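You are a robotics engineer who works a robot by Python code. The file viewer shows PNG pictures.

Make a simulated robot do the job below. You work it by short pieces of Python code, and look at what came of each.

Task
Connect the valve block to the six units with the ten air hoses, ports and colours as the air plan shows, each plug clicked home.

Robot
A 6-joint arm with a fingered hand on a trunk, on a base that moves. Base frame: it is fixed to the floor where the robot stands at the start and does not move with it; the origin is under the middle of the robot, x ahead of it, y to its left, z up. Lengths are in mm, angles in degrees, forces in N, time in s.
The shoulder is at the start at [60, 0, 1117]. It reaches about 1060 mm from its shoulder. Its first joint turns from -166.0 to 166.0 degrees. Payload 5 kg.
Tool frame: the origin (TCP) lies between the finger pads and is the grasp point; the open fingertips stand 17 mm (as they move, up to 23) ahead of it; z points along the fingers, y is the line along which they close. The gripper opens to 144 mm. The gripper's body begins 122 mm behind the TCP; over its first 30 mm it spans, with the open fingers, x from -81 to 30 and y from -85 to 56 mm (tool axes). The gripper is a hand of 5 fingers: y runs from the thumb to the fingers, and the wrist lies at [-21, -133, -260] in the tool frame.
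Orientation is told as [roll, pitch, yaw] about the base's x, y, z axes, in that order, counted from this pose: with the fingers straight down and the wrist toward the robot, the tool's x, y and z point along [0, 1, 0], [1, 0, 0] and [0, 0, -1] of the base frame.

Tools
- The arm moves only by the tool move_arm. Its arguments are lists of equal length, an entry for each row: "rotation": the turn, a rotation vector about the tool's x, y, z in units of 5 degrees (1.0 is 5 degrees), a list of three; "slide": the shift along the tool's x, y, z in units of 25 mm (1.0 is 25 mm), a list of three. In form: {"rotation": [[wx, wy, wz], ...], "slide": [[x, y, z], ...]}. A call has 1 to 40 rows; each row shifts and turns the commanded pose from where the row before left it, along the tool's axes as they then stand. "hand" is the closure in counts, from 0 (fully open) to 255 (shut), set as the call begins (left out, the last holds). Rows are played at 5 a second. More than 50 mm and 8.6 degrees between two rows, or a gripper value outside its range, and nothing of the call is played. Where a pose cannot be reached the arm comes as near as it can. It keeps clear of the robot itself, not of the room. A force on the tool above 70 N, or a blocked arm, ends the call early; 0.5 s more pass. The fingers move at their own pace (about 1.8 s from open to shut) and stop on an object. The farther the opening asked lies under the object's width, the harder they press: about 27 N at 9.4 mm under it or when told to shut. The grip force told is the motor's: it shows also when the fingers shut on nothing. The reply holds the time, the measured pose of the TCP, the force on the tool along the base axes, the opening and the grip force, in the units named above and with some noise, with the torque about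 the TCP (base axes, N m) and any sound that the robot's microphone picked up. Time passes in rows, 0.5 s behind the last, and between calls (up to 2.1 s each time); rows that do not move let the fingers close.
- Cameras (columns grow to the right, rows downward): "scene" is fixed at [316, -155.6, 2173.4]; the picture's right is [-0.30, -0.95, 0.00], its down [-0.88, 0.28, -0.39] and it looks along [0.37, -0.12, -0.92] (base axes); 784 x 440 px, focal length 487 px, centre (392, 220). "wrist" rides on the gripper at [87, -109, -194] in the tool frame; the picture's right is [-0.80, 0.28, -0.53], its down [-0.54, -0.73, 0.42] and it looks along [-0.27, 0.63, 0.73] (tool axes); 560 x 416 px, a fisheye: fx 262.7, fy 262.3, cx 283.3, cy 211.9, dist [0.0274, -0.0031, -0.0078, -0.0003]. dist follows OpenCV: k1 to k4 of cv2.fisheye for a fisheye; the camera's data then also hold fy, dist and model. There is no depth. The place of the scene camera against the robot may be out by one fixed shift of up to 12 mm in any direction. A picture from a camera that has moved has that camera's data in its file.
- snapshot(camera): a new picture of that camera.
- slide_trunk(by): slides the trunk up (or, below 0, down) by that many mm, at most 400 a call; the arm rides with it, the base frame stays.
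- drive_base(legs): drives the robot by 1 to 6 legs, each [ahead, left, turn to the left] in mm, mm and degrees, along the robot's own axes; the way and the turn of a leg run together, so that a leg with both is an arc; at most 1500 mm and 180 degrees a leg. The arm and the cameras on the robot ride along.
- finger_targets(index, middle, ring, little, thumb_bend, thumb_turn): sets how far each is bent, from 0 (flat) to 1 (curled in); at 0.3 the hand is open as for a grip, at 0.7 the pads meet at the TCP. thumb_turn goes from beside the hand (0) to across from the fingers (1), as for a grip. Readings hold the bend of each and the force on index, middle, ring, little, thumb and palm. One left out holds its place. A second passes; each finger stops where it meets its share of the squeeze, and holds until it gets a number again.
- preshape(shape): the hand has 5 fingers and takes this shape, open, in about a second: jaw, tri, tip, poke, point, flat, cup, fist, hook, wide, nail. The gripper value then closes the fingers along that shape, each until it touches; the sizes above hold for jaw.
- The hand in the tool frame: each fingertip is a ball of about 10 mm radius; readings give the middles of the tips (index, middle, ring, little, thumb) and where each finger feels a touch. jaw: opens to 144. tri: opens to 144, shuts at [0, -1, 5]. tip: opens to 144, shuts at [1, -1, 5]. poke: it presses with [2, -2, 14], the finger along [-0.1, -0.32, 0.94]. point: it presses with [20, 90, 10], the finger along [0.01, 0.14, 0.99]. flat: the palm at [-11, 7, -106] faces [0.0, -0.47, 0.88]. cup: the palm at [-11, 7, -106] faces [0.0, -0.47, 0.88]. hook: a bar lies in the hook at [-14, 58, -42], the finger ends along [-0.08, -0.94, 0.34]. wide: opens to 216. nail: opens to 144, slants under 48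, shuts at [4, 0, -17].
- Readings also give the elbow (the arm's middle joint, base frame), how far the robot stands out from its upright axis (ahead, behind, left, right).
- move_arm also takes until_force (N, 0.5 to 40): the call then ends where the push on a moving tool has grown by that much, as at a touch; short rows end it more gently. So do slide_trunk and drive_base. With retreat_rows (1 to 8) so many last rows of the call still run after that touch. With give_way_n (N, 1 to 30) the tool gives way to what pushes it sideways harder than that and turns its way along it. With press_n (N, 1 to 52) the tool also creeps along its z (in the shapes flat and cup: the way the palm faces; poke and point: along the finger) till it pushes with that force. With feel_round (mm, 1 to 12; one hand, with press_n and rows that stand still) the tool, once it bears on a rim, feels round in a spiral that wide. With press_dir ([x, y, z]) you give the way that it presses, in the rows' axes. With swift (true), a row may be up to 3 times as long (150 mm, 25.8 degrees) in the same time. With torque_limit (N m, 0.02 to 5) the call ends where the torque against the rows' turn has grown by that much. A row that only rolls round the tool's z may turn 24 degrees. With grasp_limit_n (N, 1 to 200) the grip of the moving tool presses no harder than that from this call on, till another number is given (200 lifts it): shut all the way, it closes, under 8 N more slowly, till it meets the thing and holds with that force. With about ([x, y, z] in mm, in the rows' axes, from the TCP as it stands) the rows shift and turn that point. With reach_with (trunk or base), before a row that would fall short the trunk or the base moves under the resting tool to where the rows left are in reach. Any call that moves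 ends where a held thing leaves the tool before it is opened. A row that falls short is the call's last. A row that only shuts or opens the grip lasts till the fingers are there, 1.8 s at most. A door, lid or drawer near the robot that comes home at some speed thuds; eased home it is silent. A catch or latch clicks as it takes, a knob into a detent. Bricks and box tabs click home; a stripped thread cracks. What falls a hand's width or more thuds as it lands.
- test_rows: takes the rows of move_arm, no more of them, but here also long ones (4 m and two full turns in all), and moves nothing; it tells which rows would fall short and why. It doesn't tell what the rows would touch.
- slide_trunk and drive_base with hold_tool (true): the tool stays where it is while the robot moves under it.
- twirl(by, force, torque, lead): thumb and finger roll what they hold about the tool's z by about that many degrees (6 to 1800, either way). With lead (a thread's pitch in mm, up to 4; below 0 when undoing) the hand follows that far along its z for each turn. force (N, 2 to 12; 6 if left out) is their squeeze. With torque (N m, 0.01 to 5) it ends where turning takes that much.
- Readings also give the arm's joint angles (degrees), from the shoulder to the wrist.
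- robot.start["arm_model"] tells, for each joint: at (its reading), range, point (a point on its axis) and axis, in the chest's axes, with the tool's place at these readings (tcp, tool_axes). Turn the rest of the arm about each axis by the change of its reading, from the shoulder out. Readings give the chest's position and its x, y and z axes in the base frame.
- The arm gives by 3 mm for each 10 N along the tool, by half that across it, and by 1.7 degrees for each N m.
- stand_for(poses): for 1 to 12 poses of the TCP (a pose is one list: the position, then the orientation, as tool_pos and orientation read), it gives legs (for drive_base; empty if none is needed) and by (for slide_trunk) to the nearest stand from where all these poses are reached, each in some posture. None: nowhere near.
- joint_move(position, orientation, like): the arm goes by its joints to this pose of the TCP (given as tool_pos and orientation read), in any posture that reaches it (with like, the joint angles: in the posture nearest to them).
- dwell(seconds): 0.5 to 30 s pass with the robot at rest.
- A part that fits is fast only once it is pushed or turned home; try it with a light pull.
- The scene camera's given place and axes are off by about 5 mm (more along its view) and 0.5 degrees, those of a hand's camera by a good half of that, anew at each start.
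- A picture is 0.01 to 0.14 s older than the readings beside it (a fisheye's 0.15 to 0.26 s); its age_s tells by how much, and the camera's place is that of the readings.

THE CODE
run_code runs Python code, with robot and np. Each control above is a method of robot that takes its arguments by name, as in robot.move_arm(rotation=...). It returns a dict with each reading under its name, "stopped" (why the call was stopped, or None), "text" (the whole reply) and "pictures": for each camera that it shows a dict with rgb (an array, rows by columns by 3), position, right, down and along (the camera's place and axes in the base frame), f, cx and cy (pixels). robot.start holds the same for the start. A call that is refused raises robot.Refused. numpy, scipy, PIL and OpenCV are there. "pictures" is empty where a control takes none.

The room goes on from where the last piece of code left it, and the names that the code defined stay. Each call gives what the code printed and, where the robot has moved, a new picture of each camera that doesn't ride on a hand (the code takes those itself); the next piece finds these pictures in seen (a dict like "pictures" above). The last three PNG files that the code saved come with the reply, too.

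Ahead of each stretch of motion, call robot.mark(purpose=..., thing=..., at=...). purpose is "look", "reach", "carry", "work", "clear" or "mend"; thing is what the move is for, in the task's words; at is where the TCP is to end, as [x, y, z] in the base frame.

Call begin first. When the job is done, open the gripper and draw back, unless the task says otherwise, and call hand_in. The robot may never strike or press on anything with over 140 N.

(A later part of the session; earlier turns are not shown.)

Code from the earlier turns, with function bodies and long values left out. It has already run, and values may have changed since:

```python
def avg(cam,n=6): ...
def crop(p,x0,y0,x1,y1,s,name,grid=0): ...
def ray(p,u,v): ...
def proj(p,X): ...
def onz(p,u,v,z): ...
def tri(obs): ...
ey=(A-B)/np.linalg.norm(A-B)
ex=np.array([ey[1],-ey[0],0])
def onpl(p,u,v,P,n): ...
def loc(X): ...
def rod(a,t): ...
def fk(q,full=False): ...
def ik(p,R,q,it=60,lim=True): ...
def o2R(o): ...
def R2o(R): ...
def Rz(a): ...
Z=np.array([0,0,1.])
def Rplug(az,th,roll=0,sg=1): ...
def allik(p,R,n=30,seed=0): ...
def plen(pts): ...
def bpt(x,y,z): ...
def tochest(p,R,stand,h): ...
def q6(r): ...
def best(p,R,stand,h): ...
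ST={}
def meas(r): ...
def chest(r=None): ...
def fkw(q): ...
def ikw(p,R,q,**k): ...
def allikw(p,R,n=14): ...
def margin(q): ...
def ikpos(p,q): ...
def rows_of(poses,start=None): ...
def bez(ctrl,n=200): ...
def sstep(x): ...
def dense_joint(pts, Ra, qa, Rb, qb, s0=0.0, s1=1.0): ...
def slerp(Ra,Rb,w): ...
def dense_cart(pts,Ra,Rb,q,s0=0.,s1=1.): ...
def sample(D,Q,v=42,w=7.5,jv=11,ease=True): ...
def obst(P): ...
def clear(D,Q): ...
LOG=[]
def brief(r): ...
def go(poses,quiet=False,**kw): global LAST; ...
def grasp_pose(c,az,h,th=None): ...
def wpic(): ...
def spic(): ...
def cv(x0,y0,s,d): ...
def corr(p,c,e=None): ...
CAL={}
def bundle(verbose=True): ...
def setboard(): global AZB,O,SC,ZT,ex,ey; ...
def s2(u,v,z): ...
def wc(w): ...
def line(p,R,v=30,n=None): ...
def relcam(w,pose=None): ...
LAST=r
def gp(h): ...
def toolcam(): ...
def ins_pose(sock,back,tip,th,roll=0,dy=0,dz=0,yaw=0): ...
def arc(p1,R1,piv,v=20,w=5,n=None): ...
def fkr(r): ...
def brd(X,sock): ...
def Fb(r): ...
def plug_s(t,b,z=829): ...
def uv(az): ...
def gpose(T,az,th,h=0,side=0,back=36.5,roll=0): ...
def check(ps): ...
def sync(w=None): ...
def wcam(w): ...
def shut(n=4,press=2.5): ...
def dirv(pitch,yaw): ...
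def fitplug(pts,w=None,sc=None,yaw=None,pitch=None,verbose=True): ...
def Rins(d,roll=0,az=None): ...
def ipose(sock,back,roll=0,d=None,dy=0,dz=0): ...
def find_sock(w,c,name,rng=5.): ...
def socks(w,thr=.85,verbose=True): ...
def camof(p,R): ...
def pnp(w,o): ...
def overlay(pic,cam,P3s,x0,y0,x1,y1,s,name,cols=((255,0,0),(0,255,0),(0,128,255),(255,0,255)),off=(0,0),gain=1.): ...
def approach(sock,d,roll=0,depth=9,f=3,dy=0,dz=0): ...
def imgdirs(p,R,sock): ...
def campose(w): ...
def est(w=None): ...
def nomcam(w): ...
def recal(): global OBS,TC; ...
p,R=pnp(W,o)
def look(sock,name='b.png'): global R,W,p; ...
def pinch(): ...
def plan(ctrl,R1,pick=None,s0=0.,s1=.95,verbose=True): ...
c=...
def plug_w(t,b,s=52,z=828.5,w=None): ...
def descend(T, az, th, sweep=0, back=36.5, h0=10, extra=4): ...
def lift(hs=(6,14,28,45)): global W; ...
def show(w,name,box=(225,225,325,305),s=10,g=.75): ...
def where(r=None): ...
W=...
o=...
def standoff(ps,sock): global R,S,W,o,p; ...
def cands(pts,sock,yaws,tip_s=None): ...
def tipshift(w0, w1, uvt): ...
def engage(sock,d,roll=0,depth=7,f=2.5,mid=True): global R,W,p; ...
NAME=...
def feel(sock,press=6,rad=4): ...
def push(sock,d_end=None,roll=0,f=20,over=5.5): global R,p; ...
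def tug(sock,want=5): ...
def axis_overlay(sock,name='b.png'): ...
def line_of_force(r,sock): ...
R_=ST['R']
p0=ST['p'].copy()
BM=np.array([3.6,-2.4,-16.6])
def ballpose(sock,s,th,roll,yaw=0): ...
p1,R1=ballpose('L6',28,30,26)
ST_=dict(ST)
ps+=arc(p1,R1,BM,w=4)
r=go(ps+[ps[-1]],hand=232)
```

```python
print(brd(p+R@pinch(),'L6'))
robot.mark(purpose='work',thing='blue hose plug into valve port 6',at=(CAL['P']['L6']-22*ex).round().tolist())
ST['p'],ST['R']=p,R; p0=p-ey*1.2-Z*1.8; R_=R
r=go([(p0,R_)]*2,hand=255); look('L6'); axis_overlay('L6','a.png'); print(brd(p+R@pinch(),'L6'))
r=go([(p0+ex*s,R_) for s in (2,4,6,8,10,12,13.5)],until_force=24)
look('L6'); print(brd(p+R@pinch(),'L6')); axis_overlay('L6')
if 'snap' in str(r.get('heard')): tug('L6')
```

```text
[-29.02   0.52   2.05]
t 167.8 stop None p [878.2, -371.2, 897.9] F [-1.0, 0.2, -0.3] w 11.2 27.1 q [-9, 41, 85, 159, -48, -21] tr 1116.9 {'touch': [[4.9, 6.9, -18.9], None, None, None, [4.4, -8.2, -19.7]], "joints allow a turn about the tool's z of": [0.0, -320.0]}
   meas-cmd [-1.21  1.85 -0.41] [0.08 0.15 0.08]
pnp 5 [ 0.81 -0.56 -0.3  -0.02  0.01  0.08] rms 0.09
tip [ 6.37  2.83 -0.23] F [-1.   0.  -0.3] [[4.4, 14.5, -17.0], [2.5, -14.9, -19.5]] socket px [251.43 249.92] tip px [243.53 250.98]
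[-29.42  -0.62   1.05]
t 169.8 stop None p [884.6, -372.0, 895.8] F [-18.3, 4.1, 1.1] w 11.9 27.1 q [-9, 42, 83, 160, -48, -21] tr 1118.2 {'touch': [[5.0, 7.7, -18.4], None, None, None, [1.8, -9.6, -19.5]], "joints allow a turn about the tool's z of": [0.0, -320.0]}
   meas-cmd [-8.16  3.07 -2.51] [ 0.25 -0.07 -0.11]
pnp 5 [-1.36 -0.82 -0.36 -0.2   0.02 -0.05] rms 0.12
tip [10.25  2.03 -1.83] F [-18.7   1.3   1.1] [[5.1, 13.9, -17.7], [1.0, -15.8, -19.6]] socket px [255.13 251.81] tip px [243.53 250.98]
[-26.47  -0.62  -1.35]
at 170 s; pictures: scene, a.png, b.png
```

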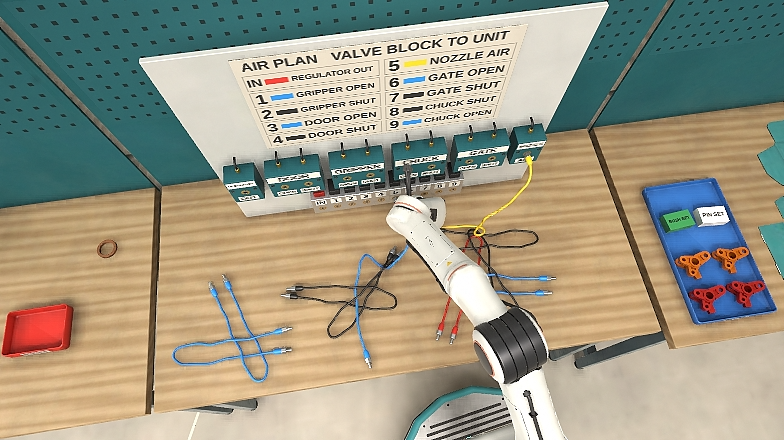

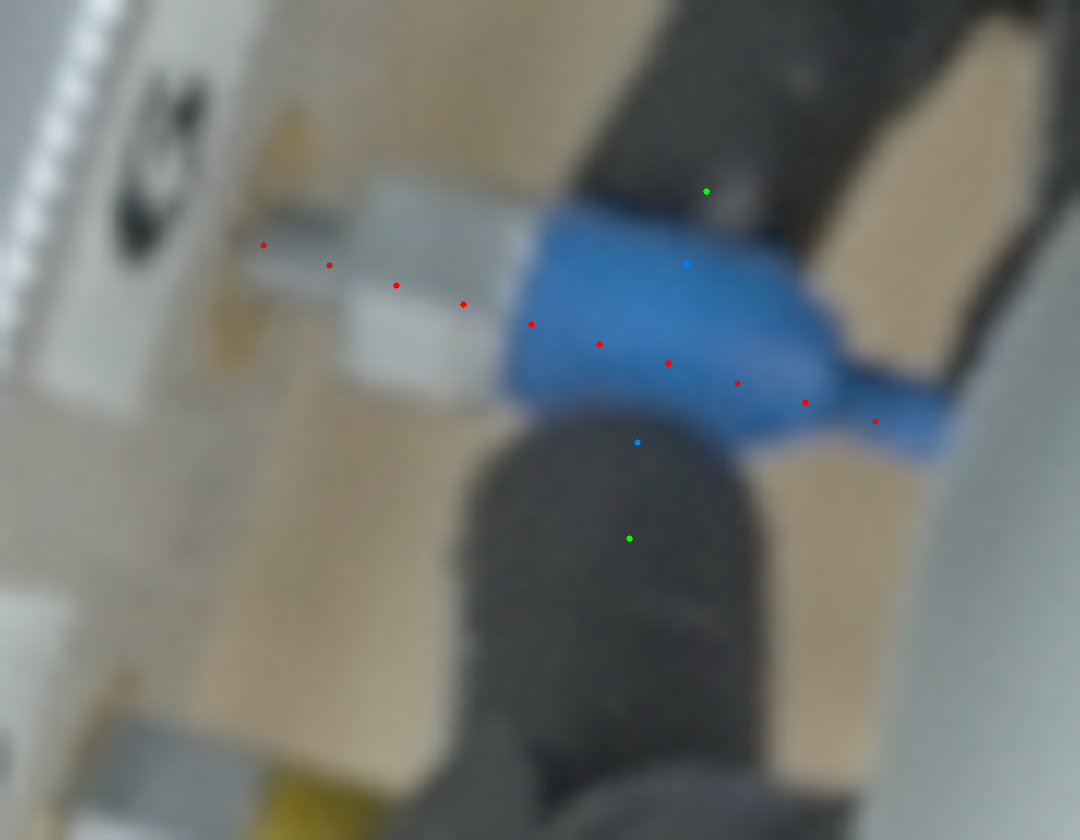

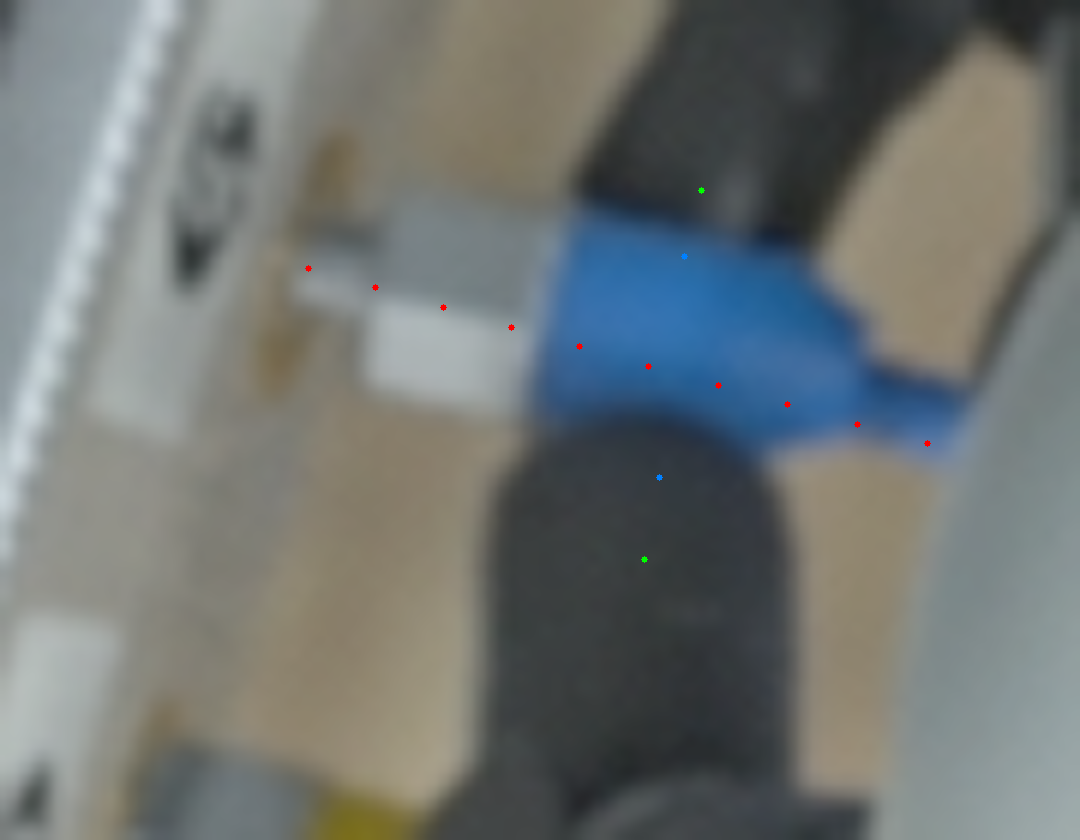

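```python
p0=ST['p'].copy()
r=go([(p0+ex*s+ey*y+Z*z,R_) for s,y,z in [(0,1.5,.7),(0,3,1.3),(1.5,3.2,1.5),(3,3.2,1.5),(4.5,3.2,1.5),(6,3.2,1.5)]],until_force=13)
look('L6'); print(brd(p+R@pinch(),'L6')); axis_overlay('L6')
if 'snap' in str(r.get('heard')): tug('L6')
```

```text
t 171.3 stop None p [889.1, -371.6, 897.6] F [-20.1, 2.0, -0.5] w 12.0 27.0 q [-9, 43, 82, 160, -48, -22] tr 1118.2 {'touch': [[4.8, 9.6, -19.0], None, None, None, [1.1, -9.3, -20.7]], "joints allow a turn about the tool's z of": [0.0, -320.0], 'heard': 'snap'}
   meas-cmd [-10.07   1.2   -2.21] [ 0.26  0.02 -0.06]
pnp 2 [ 0.19 -1.22 -0.25 -0.    0.   -0.02] rms 0.01
tip [16.68  3.56 -0.93] F [-20.2  -1.   -0.5] [[3.6, 15.3, -17.2], [1.0, -15.8, -19.6]] socket px [263.01 252.33] tip px [243.53 250.98]
[-20.89  -0.33  -0.37]
t 171.9 stop None p [888.9, -371.9, 896.6] F [-2.5, -0.2, -0.6] w 11.2 26.8 q [-9, 42, 83, 160, -48, -22] tr 1117.4 {'touch': [[4.9, 9.4, -18.6], None, None, None, [2.4, -7.3, -20.4]], "joints allow a turn about the tool's z of": [0.0, -320.0]}
   meas-cmd [-1.37 -0.44 -3.21] [ 0.43 -0.19  0.05]
pull -2.4
at 172 s; pictures: scene, b.png
```

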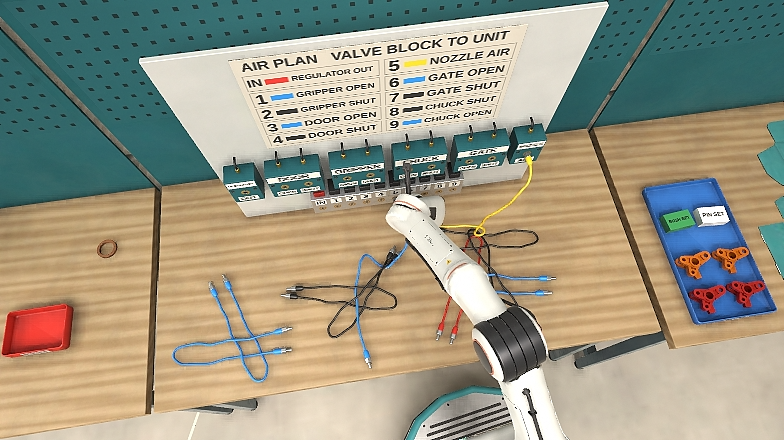

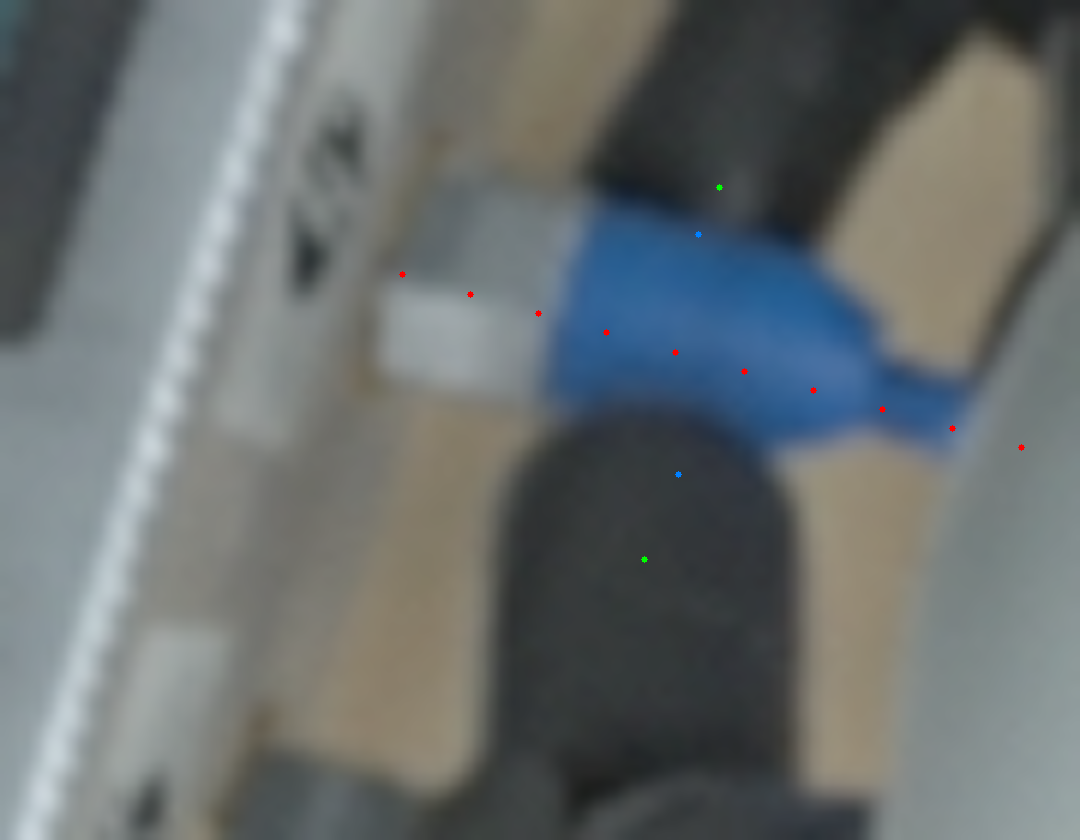

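```python
tug('L6')
S=spic(); crop(S,320,230,430,385,7,'a.png',10); crop(S,345,335,390,380,18,'b.png',5)
```

```text
t 172.5 stop None p [887.7, -370.7, 898.5] F [3.5, -3.2, -0.3] w 10.6 27.2 q [-9, 42, 83, 160, -48, -22] tr 1117.4 {'touch': [[5.8, 8.5, -17.5], None, None, None, [3.4, -7.9, -20.4]], "joints allow a turn about the tool's z of": [0.0, -320.0]}
   meas-cmd [ 0.48  0.3  -1.31] [ 0.63 -0.22  0.15]
pull 3.9
at 173 s; pictures: scene, a.png, b.png
```

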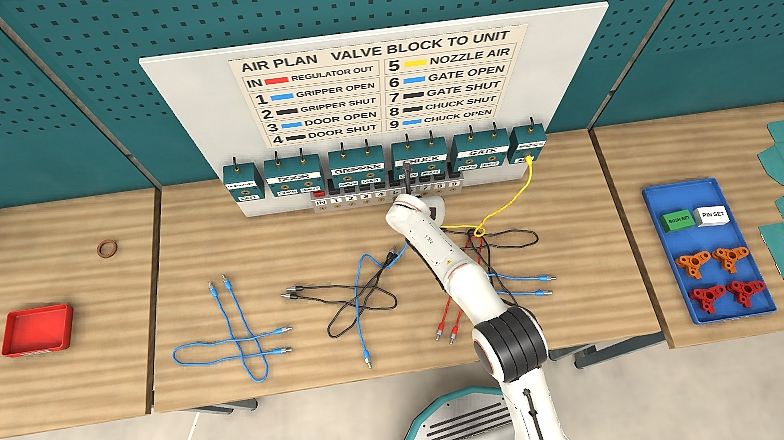

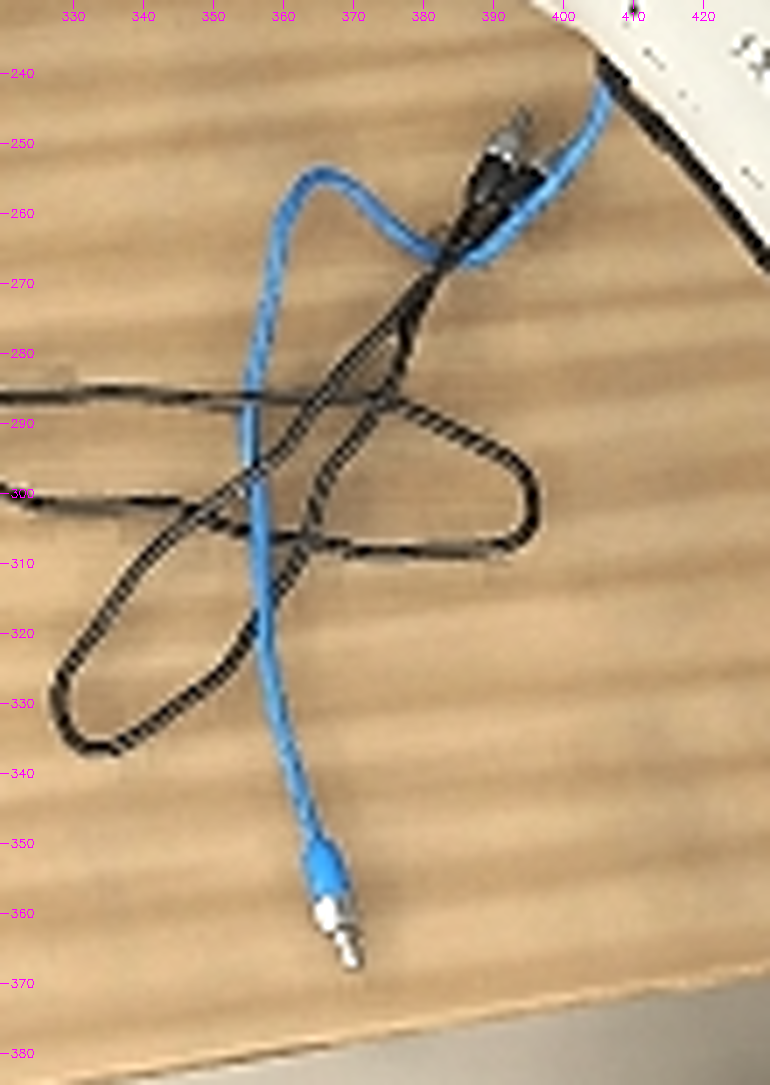

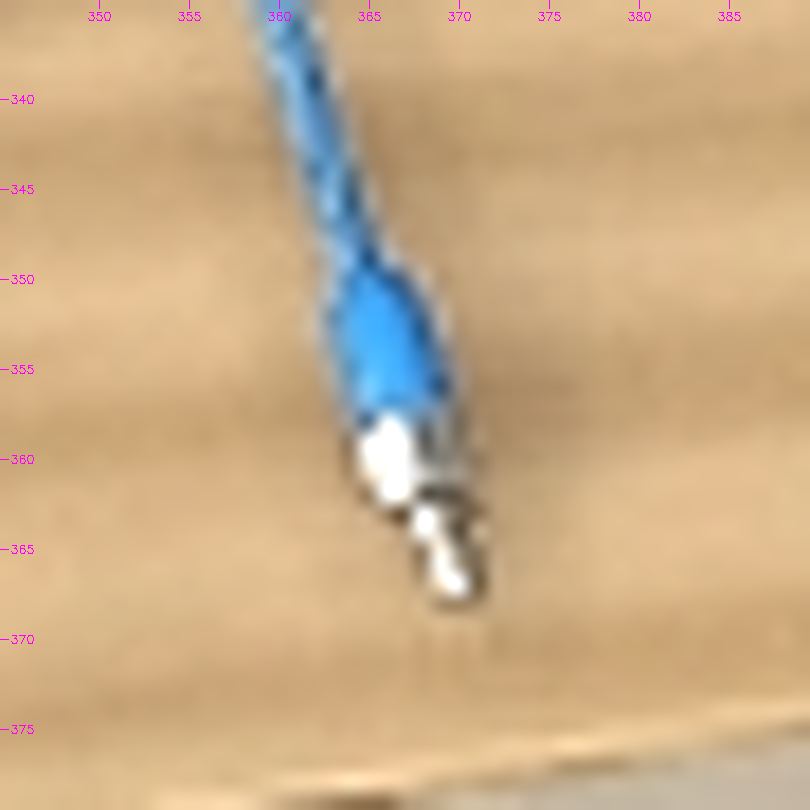

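```python
def goto_plug(T,az,th,h=18,side=0,thing='hose plug',pick=None,rise=130,hand=208,mid=None,dry=False,back=36.5):
    global W,c,S
    p1,R1=gpose(T,az,th,h=h,side=side,back=back); p0=ST['p']; up=-ST['R'][:,2]; up=up-ex*(up@ex); up/=np.linalg.norm(up)
    if up[2]<.9: up=(up+Z*.5); up/=np.linalg.norm(up)
    pl=plan([p0+up*65-ex*55,p0+Z*rise-ex*170]+(mid or [])+[p1+Z*200,p1+Z*60,p1],R1,s0=.08,s1=.88,pick=pick)
    if dry: return pl
    for o_ in pl:
        if check(o_[1]):
            robot.mark(purpose='reach',thing=thing,at=gpose(T,az,th)[0].round().tolist())
            r=go([(ST['p'],ST['R'])]*2+o_[1]+[o_[1][-1]],hand=hand,grasp_limit_n=200)
            W=wpic(); sync(W); c=wcam(W); S=spic()
            w=dict(W); overlay(w,c,[[T-uv(az)*s for s in(0,16,27.5,52)]],220,215,330,315,10,'b.png'); show(W,'c.png',(220,215,330,315),10,1.); crop(W,0,0,560,416,2,'a.png')
            return
    print('NOT MOVED')
T,az=plug_s((370,367.7),(364.7,349.3)); th=26
sync(); goto_plug(T,az,th,thing='blue hose, plug for GATE OPEN')
```

```text
tip [ 486.65 -137.53  829.  ] board [-497.  117.    7.] az -179.9 len 50.3
  end [ -16.   41.  101.   29.   74. -119.] rows 30 clear (14, 0, 11) margin 4 turn 193 of 170 max tilt 38
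  end [ -16.   41.  101. -110.  -74.  102.] rows 34 clear (14, 0, 11) margin -5 turn 217 of 170 max tilt 45
  test: every row is in reach
t 181.1 stop None p [521.0, -135.3, 833.5] F [0.9, 0.0, -0.6] w 27.7 0.0 q [-16, 41, 101, 28, 74, -119] tr 1116.5 {"joints allow a turn about the tool's z of": [60.0, -50.0]}
   meas-cmd [-1.61  1.64 -1.13] [-0.4  -0.   -0.04]
at 181 s; pictures: scene, b.png, c.png, a.png
```

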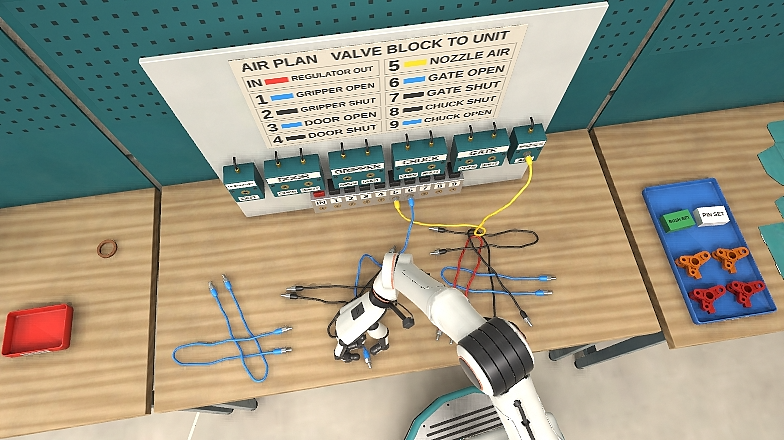

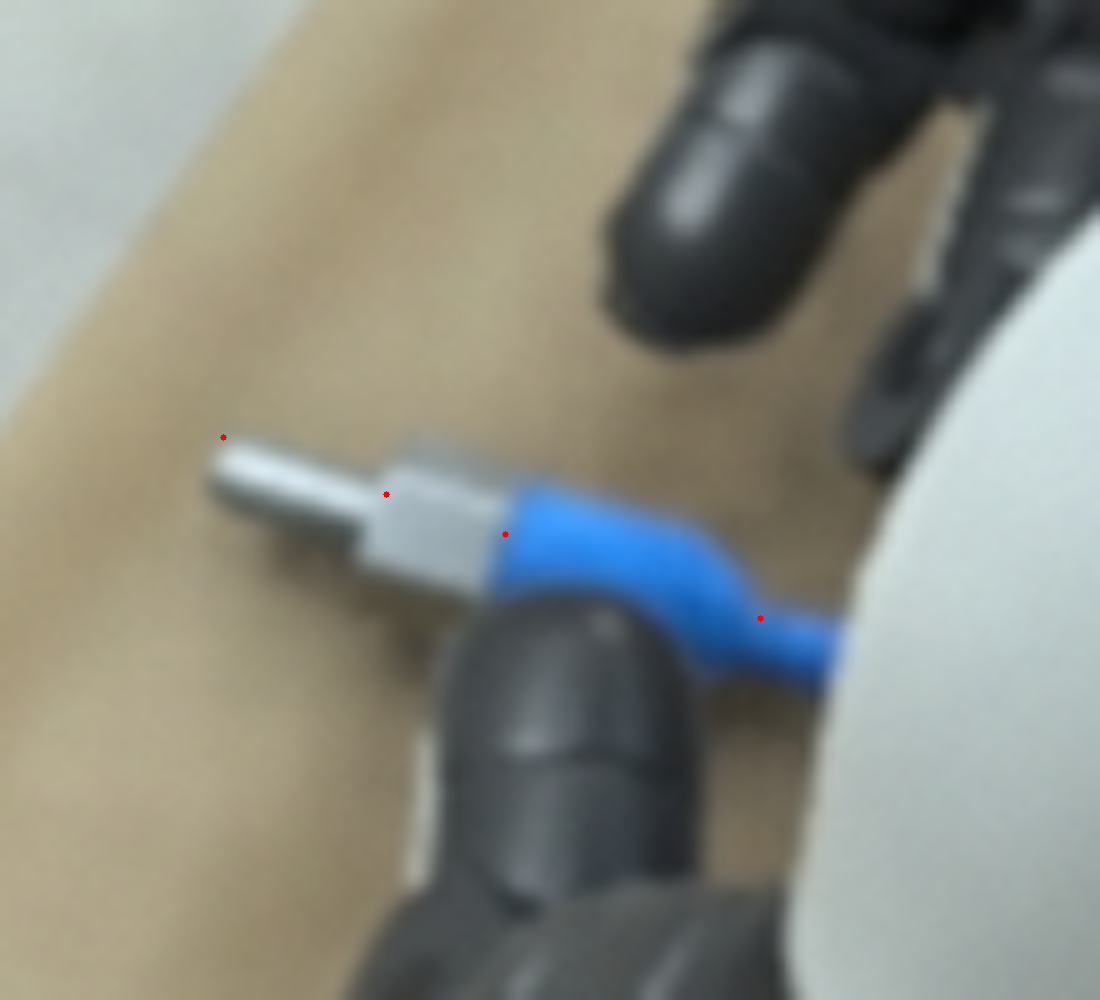

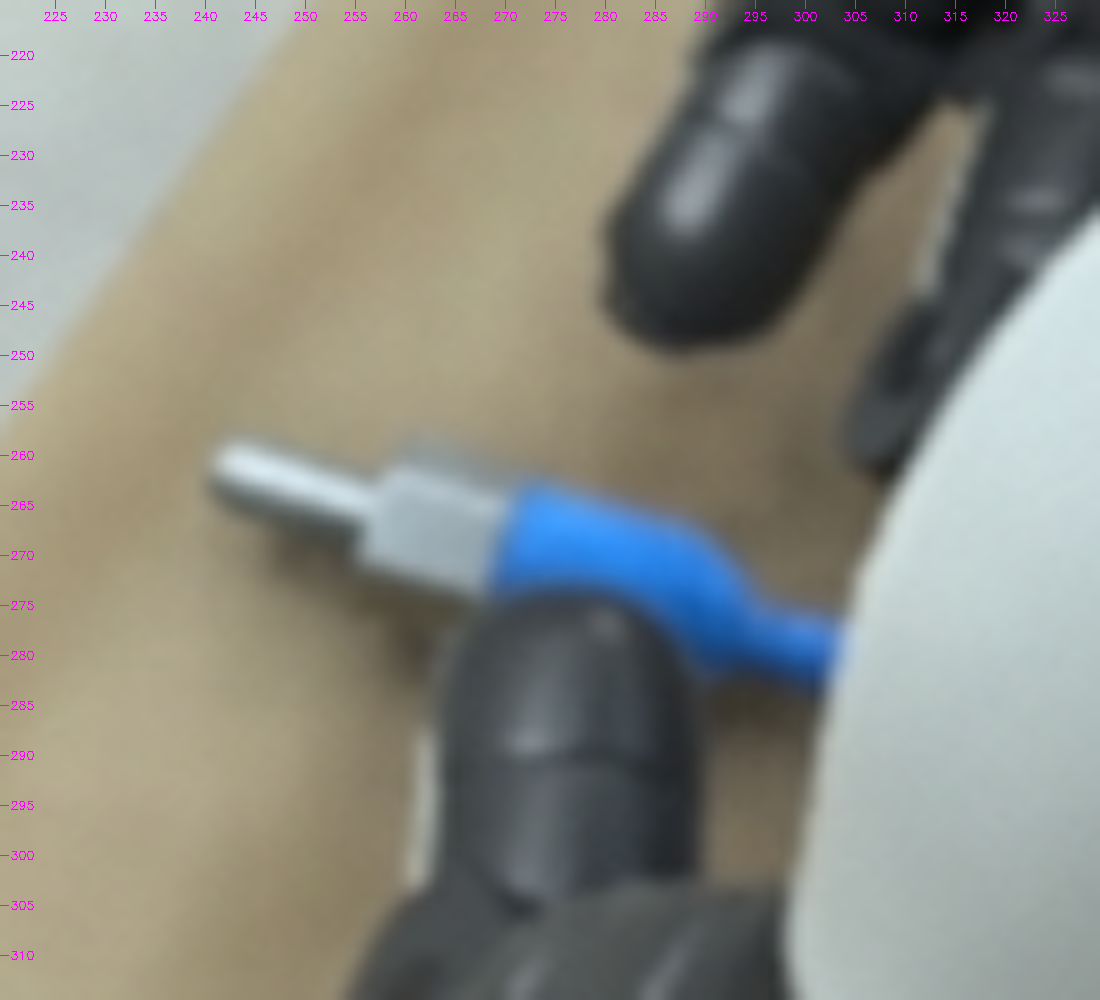

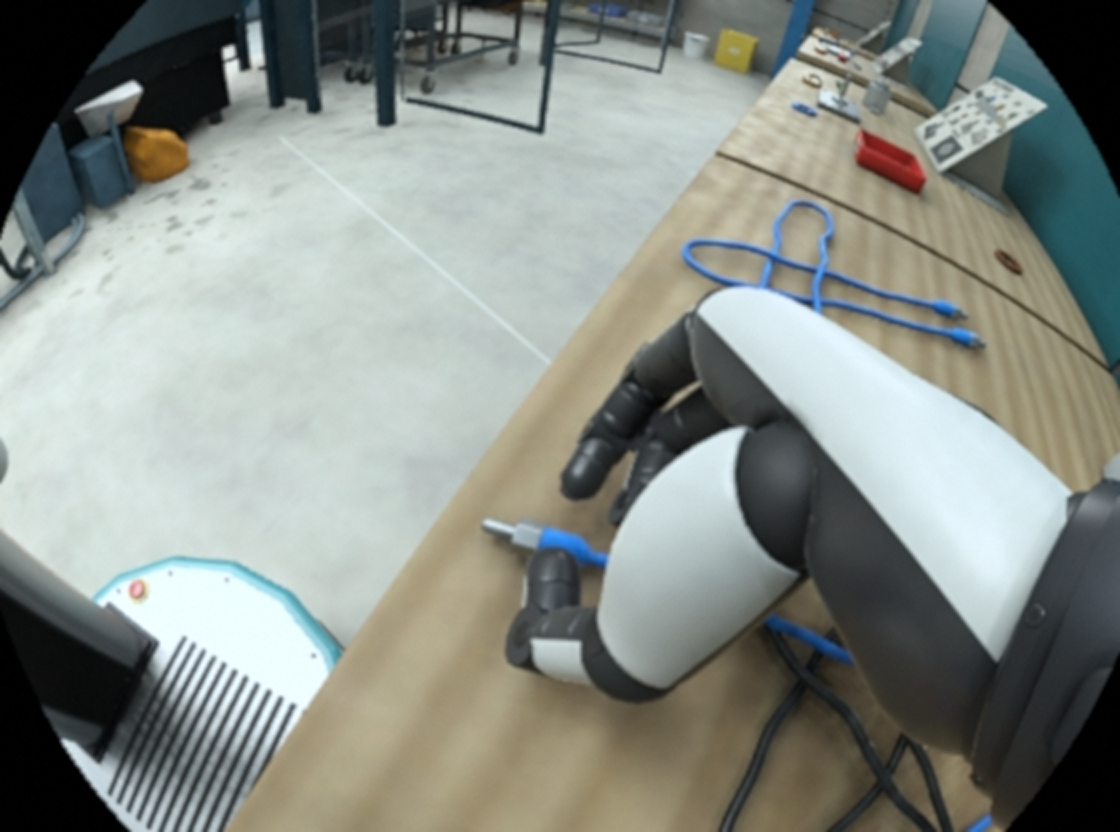

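```python
def grab(T,az,th,sweep=0,sock=None,back=37.5,way=None):
    global W
    sg=np.sign(sweep)
    if way is None: way=[(10,5*sg),(7,12*sg),(5,(12*sg+sweep)/2),(3.5,sweep)] if abs(sweep)>16 else ([(9,2*sg),(4,sweep)] if sweep else [(11,1.5),(5,1.5)])
    s_=way[-1][1]
    r=go([gpose(T,az,th,h,s,back) for h,s in way],quiet=True); F=r['force']; h=est()[0][2]-gpose(T,az,th)[0][2]; print('before touch: h',h.round(1),'F',F,r.get('touch'))
    if F[2]<2.5:
        r=go([gpose(T,az,th,h,s_,back) for h in np.arange(way[-1][0]-1.5,-4.6,-1.5)],until_force=2.5,quiet=True); h=est()[0][2]-gpose(T,az,th)[0][2]; print('touch: h',h.round(1),r['force'],r.get('touch'))
    W=wpic(); show(W,'a.png')
    if abs(h)>2.5: where(); print('NOT SHUT'); return False
    r=shut(3); W=wpic(); show(W,'b.png'); sync(W)
    if r['grip_width']<2.5 or r['gripper_force']<15: print('WEAK GRIP'); return False
    robot.mark(purpose='carry',thing='hose plug to '+NAME[sock],at=(CAL['P'][sock]-20*ex).round().tolist())
    lift(); show(W,'c.png',(230,230,320,295),12); return not LAST['stopped']
T,az=plug_w((240.5,260.8),(295,277.7))
grab(T,az,th,sock='GaO')
```

```text
tip [ 486.4  -140.26  828.5 ] az -178.3 len 52.2 / 52
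before touch: h 4.3 F [-0.4, 0.4, 0.1] None
touch: h -1.5 [0.5, 0.1, 0.1] [[-3.4, 17.2, -7.1], None, None, None, None]
t 186.9 stop None p [524.3, -137.2, 814.1] F [-1.8, -0.7, 5.7] w 7.8 27.0 q [-16, 44, 99, 28, 74, -121] tr 1116.5 {'mean force': [-0.19, -0.46, 4.05], 'touch': [[15.7, 2.6, -11.9], None, None, None, [5.8, -11.4, -10.5]], "joints allow a turn about the tool's z of": [60.0, -50.0]}
   meas-cmd [ 1.2 -0.5 -1.3] [-0.1 -0.  -0.1]
[[16.9, 10.1, -17.2], [1.6, -16.5, -17.6]] [21.9, 0.0, 0.0, 0.0, 28.1, 0.0]
t 188.1 stop None p [523.6, -137.6, 857.7] F [-0.4, 1.1, 0.0] w 8.7 12.3 q [-16, 39, 100, 26, 77, -119] tr 1116.5 {'touch': [[6.0, 7.4, -15.8], None, None, None, [4.6, -7.8, -17.8]], "joints allow a turn about the tool's z of": [60.0, -50.0]}
   meas-cmd [-0.02  0.24 -2.11] [ 0.07 -0.26  0.11]
[[4.3, 13.9, -16.8], [5.6, -17.3, -19.1]] [9.6, 0.1, 0.1, 0.0, 9.6, 0.0]
at 188 s; pictures: scene, a.png, b.png, c.png
```

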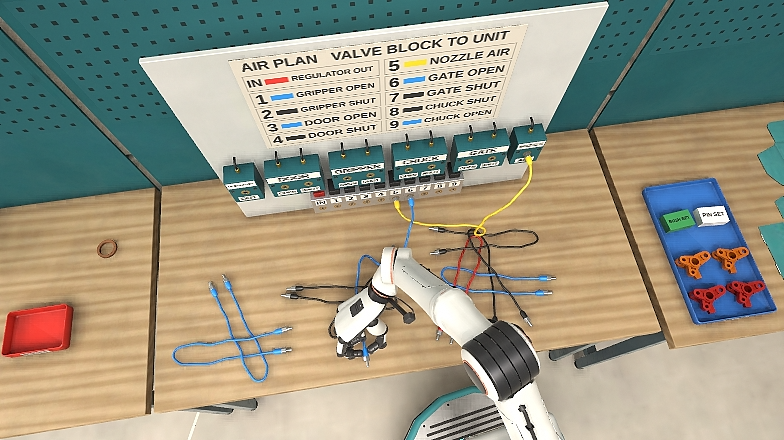

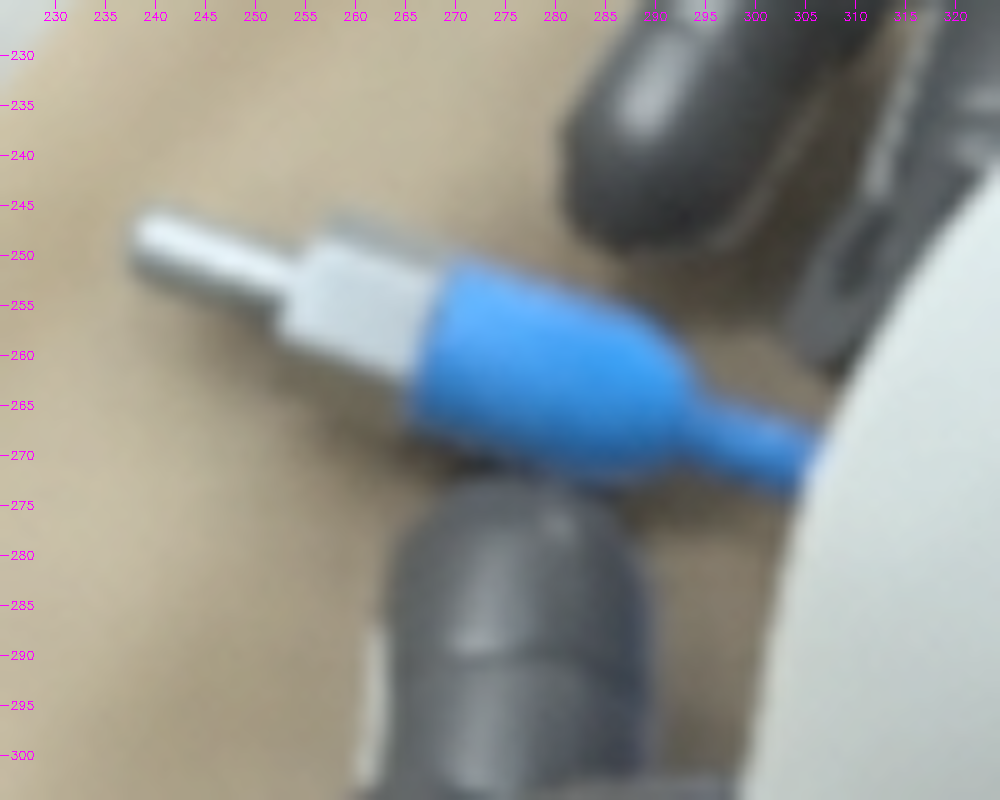

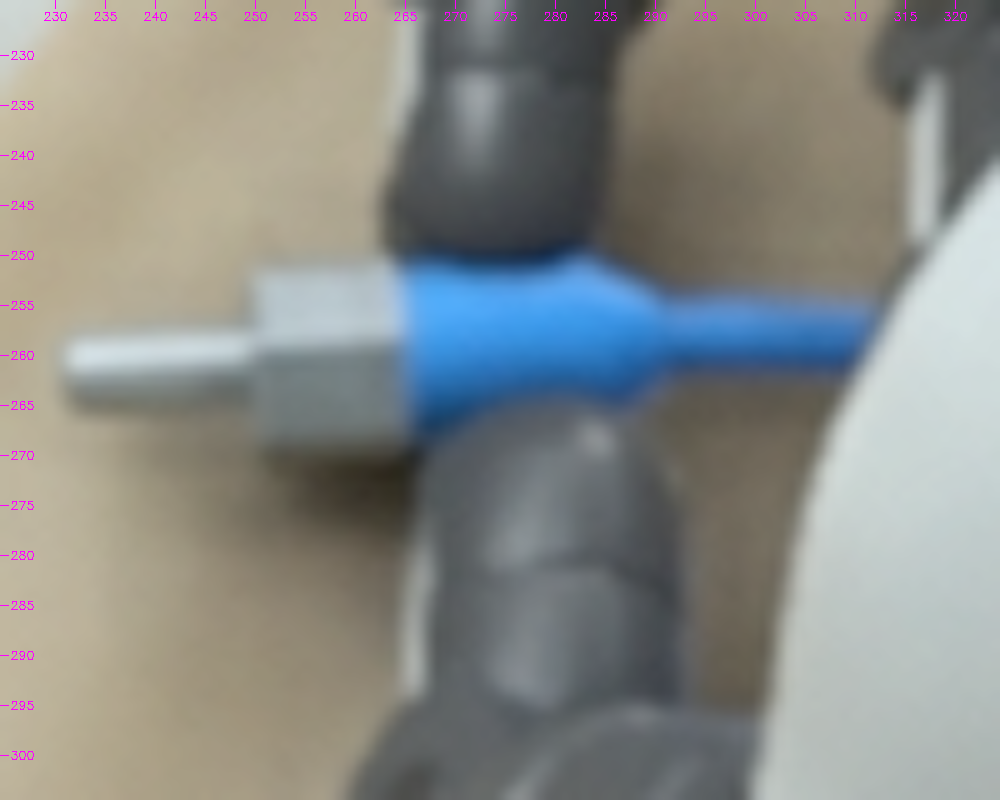

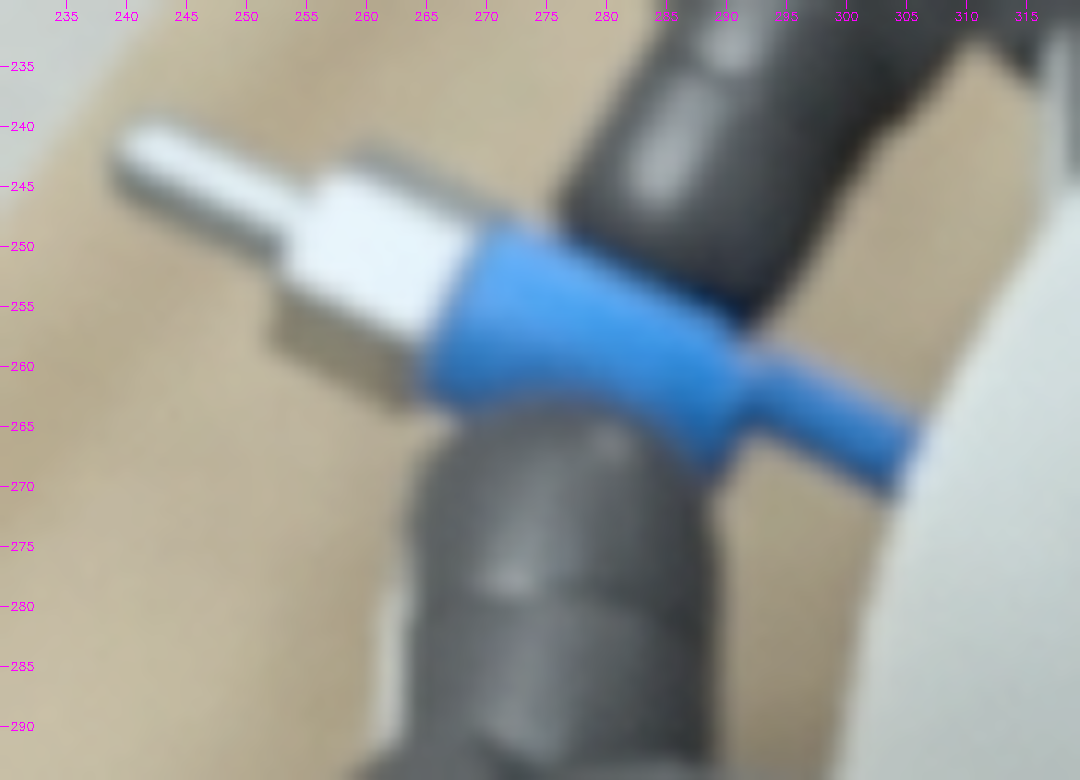

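```python
S=spic(); p,R=est(W)
pts={0:(239.2,241.7),16:(255.7,249.7),27.5:(267.8,255.3),52:(292,264.5)}
c3=[]
for yw in (-4,2,8):
    T_,D_=fitplug(pts,yaw=(yw,.5)); c3.append([p+R@(T_-D_*s) for s in(0,16,27.5,52)])
u=proj(SC,c3[1][2]).astype(int); overlay(S,SC,c3,u[0]-18,u[1]-20,u[0]+18,u[1]+18,24,'a.png'); crop(S,u[0]-18,u[1]-20,u[0]+18,u[1]+18,24,'b.png',5)
```

```text
tip [ 44.6  -4.6 -10.1] pitch 8.2 yaw -4.1 pinch at 40.5 line yaw 2.4 sd [0.4 0.5 1.  1.3 0.5] res [ 1.6  1.  -0.1 -0.8 -0.6 -1.6 -2.   1.3 -0.3 -1.2  0.3  1.9 -1.3 -0.2]
tip [42.7 -0.2 -2.4] pitch 19.6 yaw 2.1 pinch at 40.8 line yaw 2.4 sd [0.4 0.5 1.  1.4 0.5] res [ 1.2  1.3  0.3 -0.8 -0.1 -1.7 -2.7  1.  -0.3  0.2  0.4  1.8 -1.3  0.1]
tip [40.2  3.9  4.4] pitch 30.1 yaw 7.9 pinch at 42.1 line yaw 2.4 sd [0.4 0.5 0.9 1.3 0.5] res [-0.8  1.1  0.6 -0.8  1.1 -1.7 -1.8  1.1  0.1  1.6  0.3  1.9 -1.1 -0.3]
at 188 s; pictures: a.png, b.png
```

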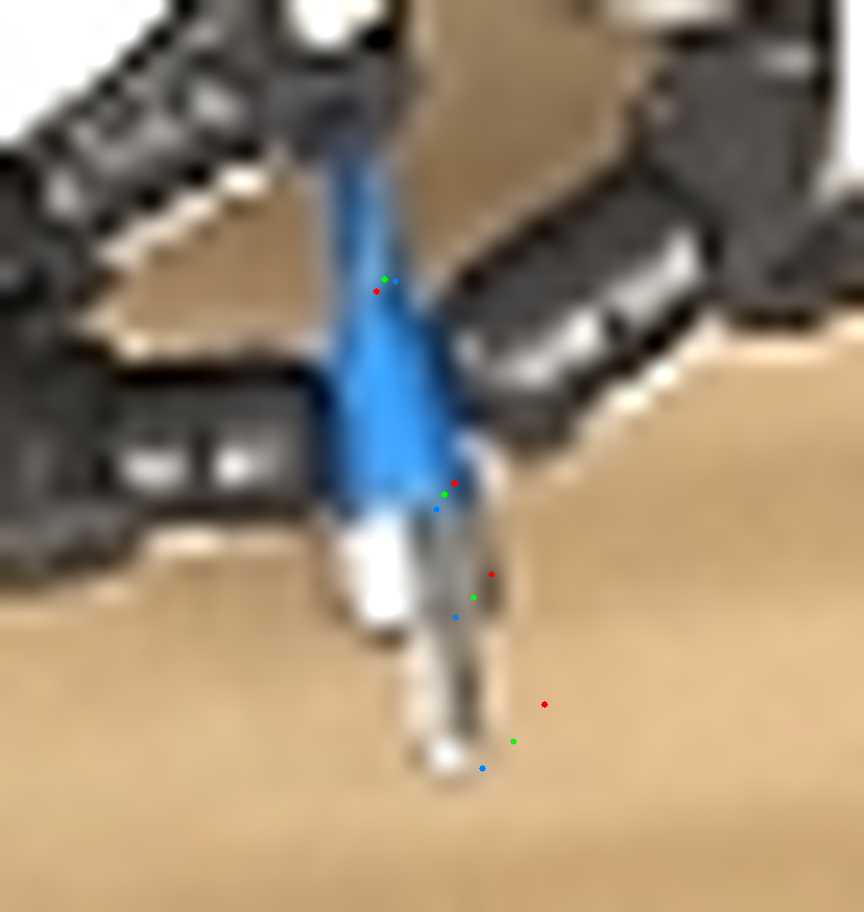

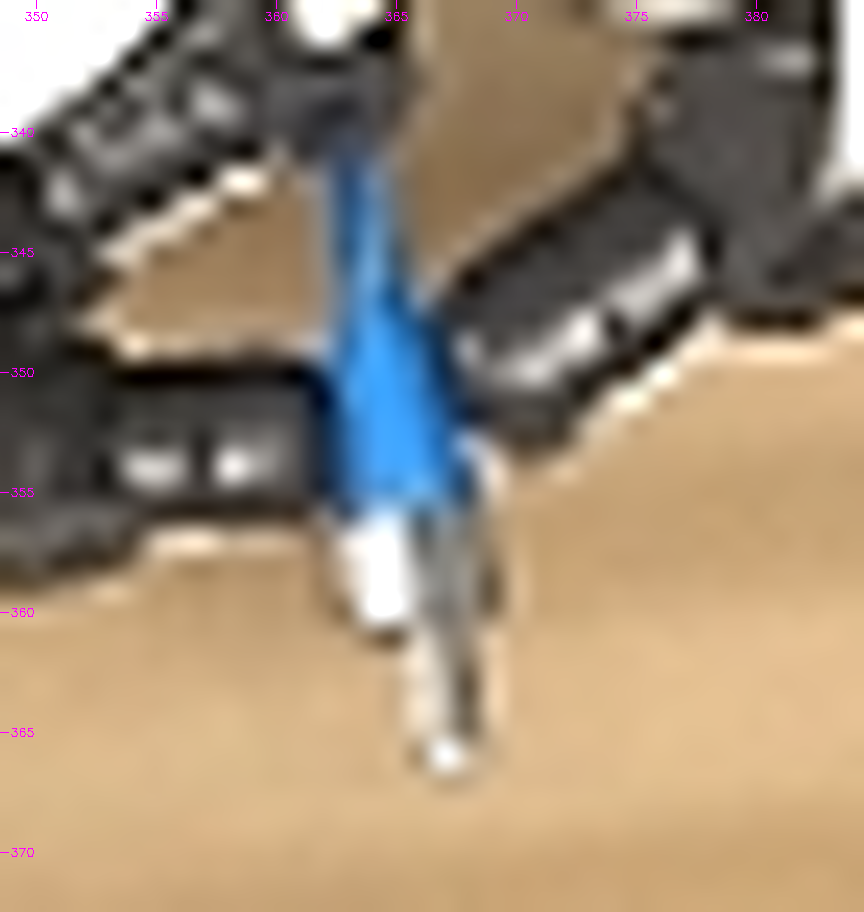

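```python
TIP,DIR=fitplug(pts,sc=[(367.1,366.6),(364,346.7)])
def carry(sock,roll=0,d=None,back=28,pick=None,rise=130,out=200,dry=False,prefer=None,**kw):
    p1,R1=ipose(sock,back,roll,d); p0=ST['p']; up=max(0,p0[2]+rise*.8-p1[2])
    pl=plan([p0+Z*rise,p1-ex*out+Z*up,p1-ex*60+Z*min(up,10),p1],R1,s1=.88,pick=pick)
    if dry: return pl
    for o_ in pl:
        qh,ok=ikw(*ipose(sock,-22,roll,d),o_[3]); print('  home',qh.round(),ok)
        if ok and margin(qh)>2 and check(o_[1]):
            standoff(o_[1],sock,**kw); return
    print('NOT MOVED')
def standoff(ps,sock,**kw):
    global W,S,p,R,o
    r=go(ps+[ps[-1]],**kw); print(np.array(r['fingertips'])[[0,4]].tolist(),r['finger forces'])
    W=wpic(); o=socks(W,verbose=False); p,R=pnp(W,o); ST['p'],ST['R']=p,R
    crop(W,0,0,560,416,2,'a.png'); show(W,'b.png',(228,228,318,293),12); S=spic()
    u=proj(SC,p+R@TIP).astype(int); crop(S,u[0]-22,u[1]-20,u[0]+22,u[1]+16,20,'c.png',5)
carry('GaO',grasp_limit_n=10)
```

```text
tip [40.   4.1  4.8] pitch 30.7 yaw 8.2 pinch at 42.2 line yaw 2.4 sd [0.6 0.8 1.3 1.9 0.9] res [-0.9  1.1  0.6 -0.8  1.2 -1.7 -1.7  1.1  0.1  1.7  0.3  1.9 -1.1  0.8]
  end [ -3.  20.  99. -72.  57. 124.] rows 30 clear (49, 0, 8) margin 39 turn 200 of 178 max tilt 36
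  end [ -3.  20.  99. 139. -57. -26.] rows 28 clear (49, 0, 8) margin 4 turn 182 of 178 max tilt 31
  home [ -2.  28.  89. 141. -58. -30.] True
  test: would fall short: row 17, 18, 19, 20, 21, 22, 23 (row 17: the arm can't take that pose from this posture; short by 7.0 mm and 2.0 degrees; another posture of the arm reaches the last pose; with reach_with the robot looks for a place from which the rows are in 
  home [ -2.  28.  89. -70.  58. 119.] True
  test: every row is in reach
t 194.7 stop None p [815.0, -525.4, 1051.2] F [-0.3, 1.0, -0.3] w 8.0 9.6 q [-3, 20, 99, -71, 57, 123] tr 1117.5 {'touch': [[4.1, 7.2, -17.2], None, None, None, [5.0, -7.5, -17.5]], "joints allow a turn about the tool's z of": [140.0, -50.0]}
   meas-cmd [ 0.34 -0.5  -2.57] [0.   0.48 0.07]
[[5.7, 12.6, -15.4], [5.5, -16.9, -18.6]] [8.8, 0.0, 0.0, 0.1, 9.1, 0.1]
pnp 7 [ 0.62 -0.38  1.02 -0.04  0.11  0.02] rms 0.07
at 195 s; pictures: scene, a.png, b.png, c.png
```

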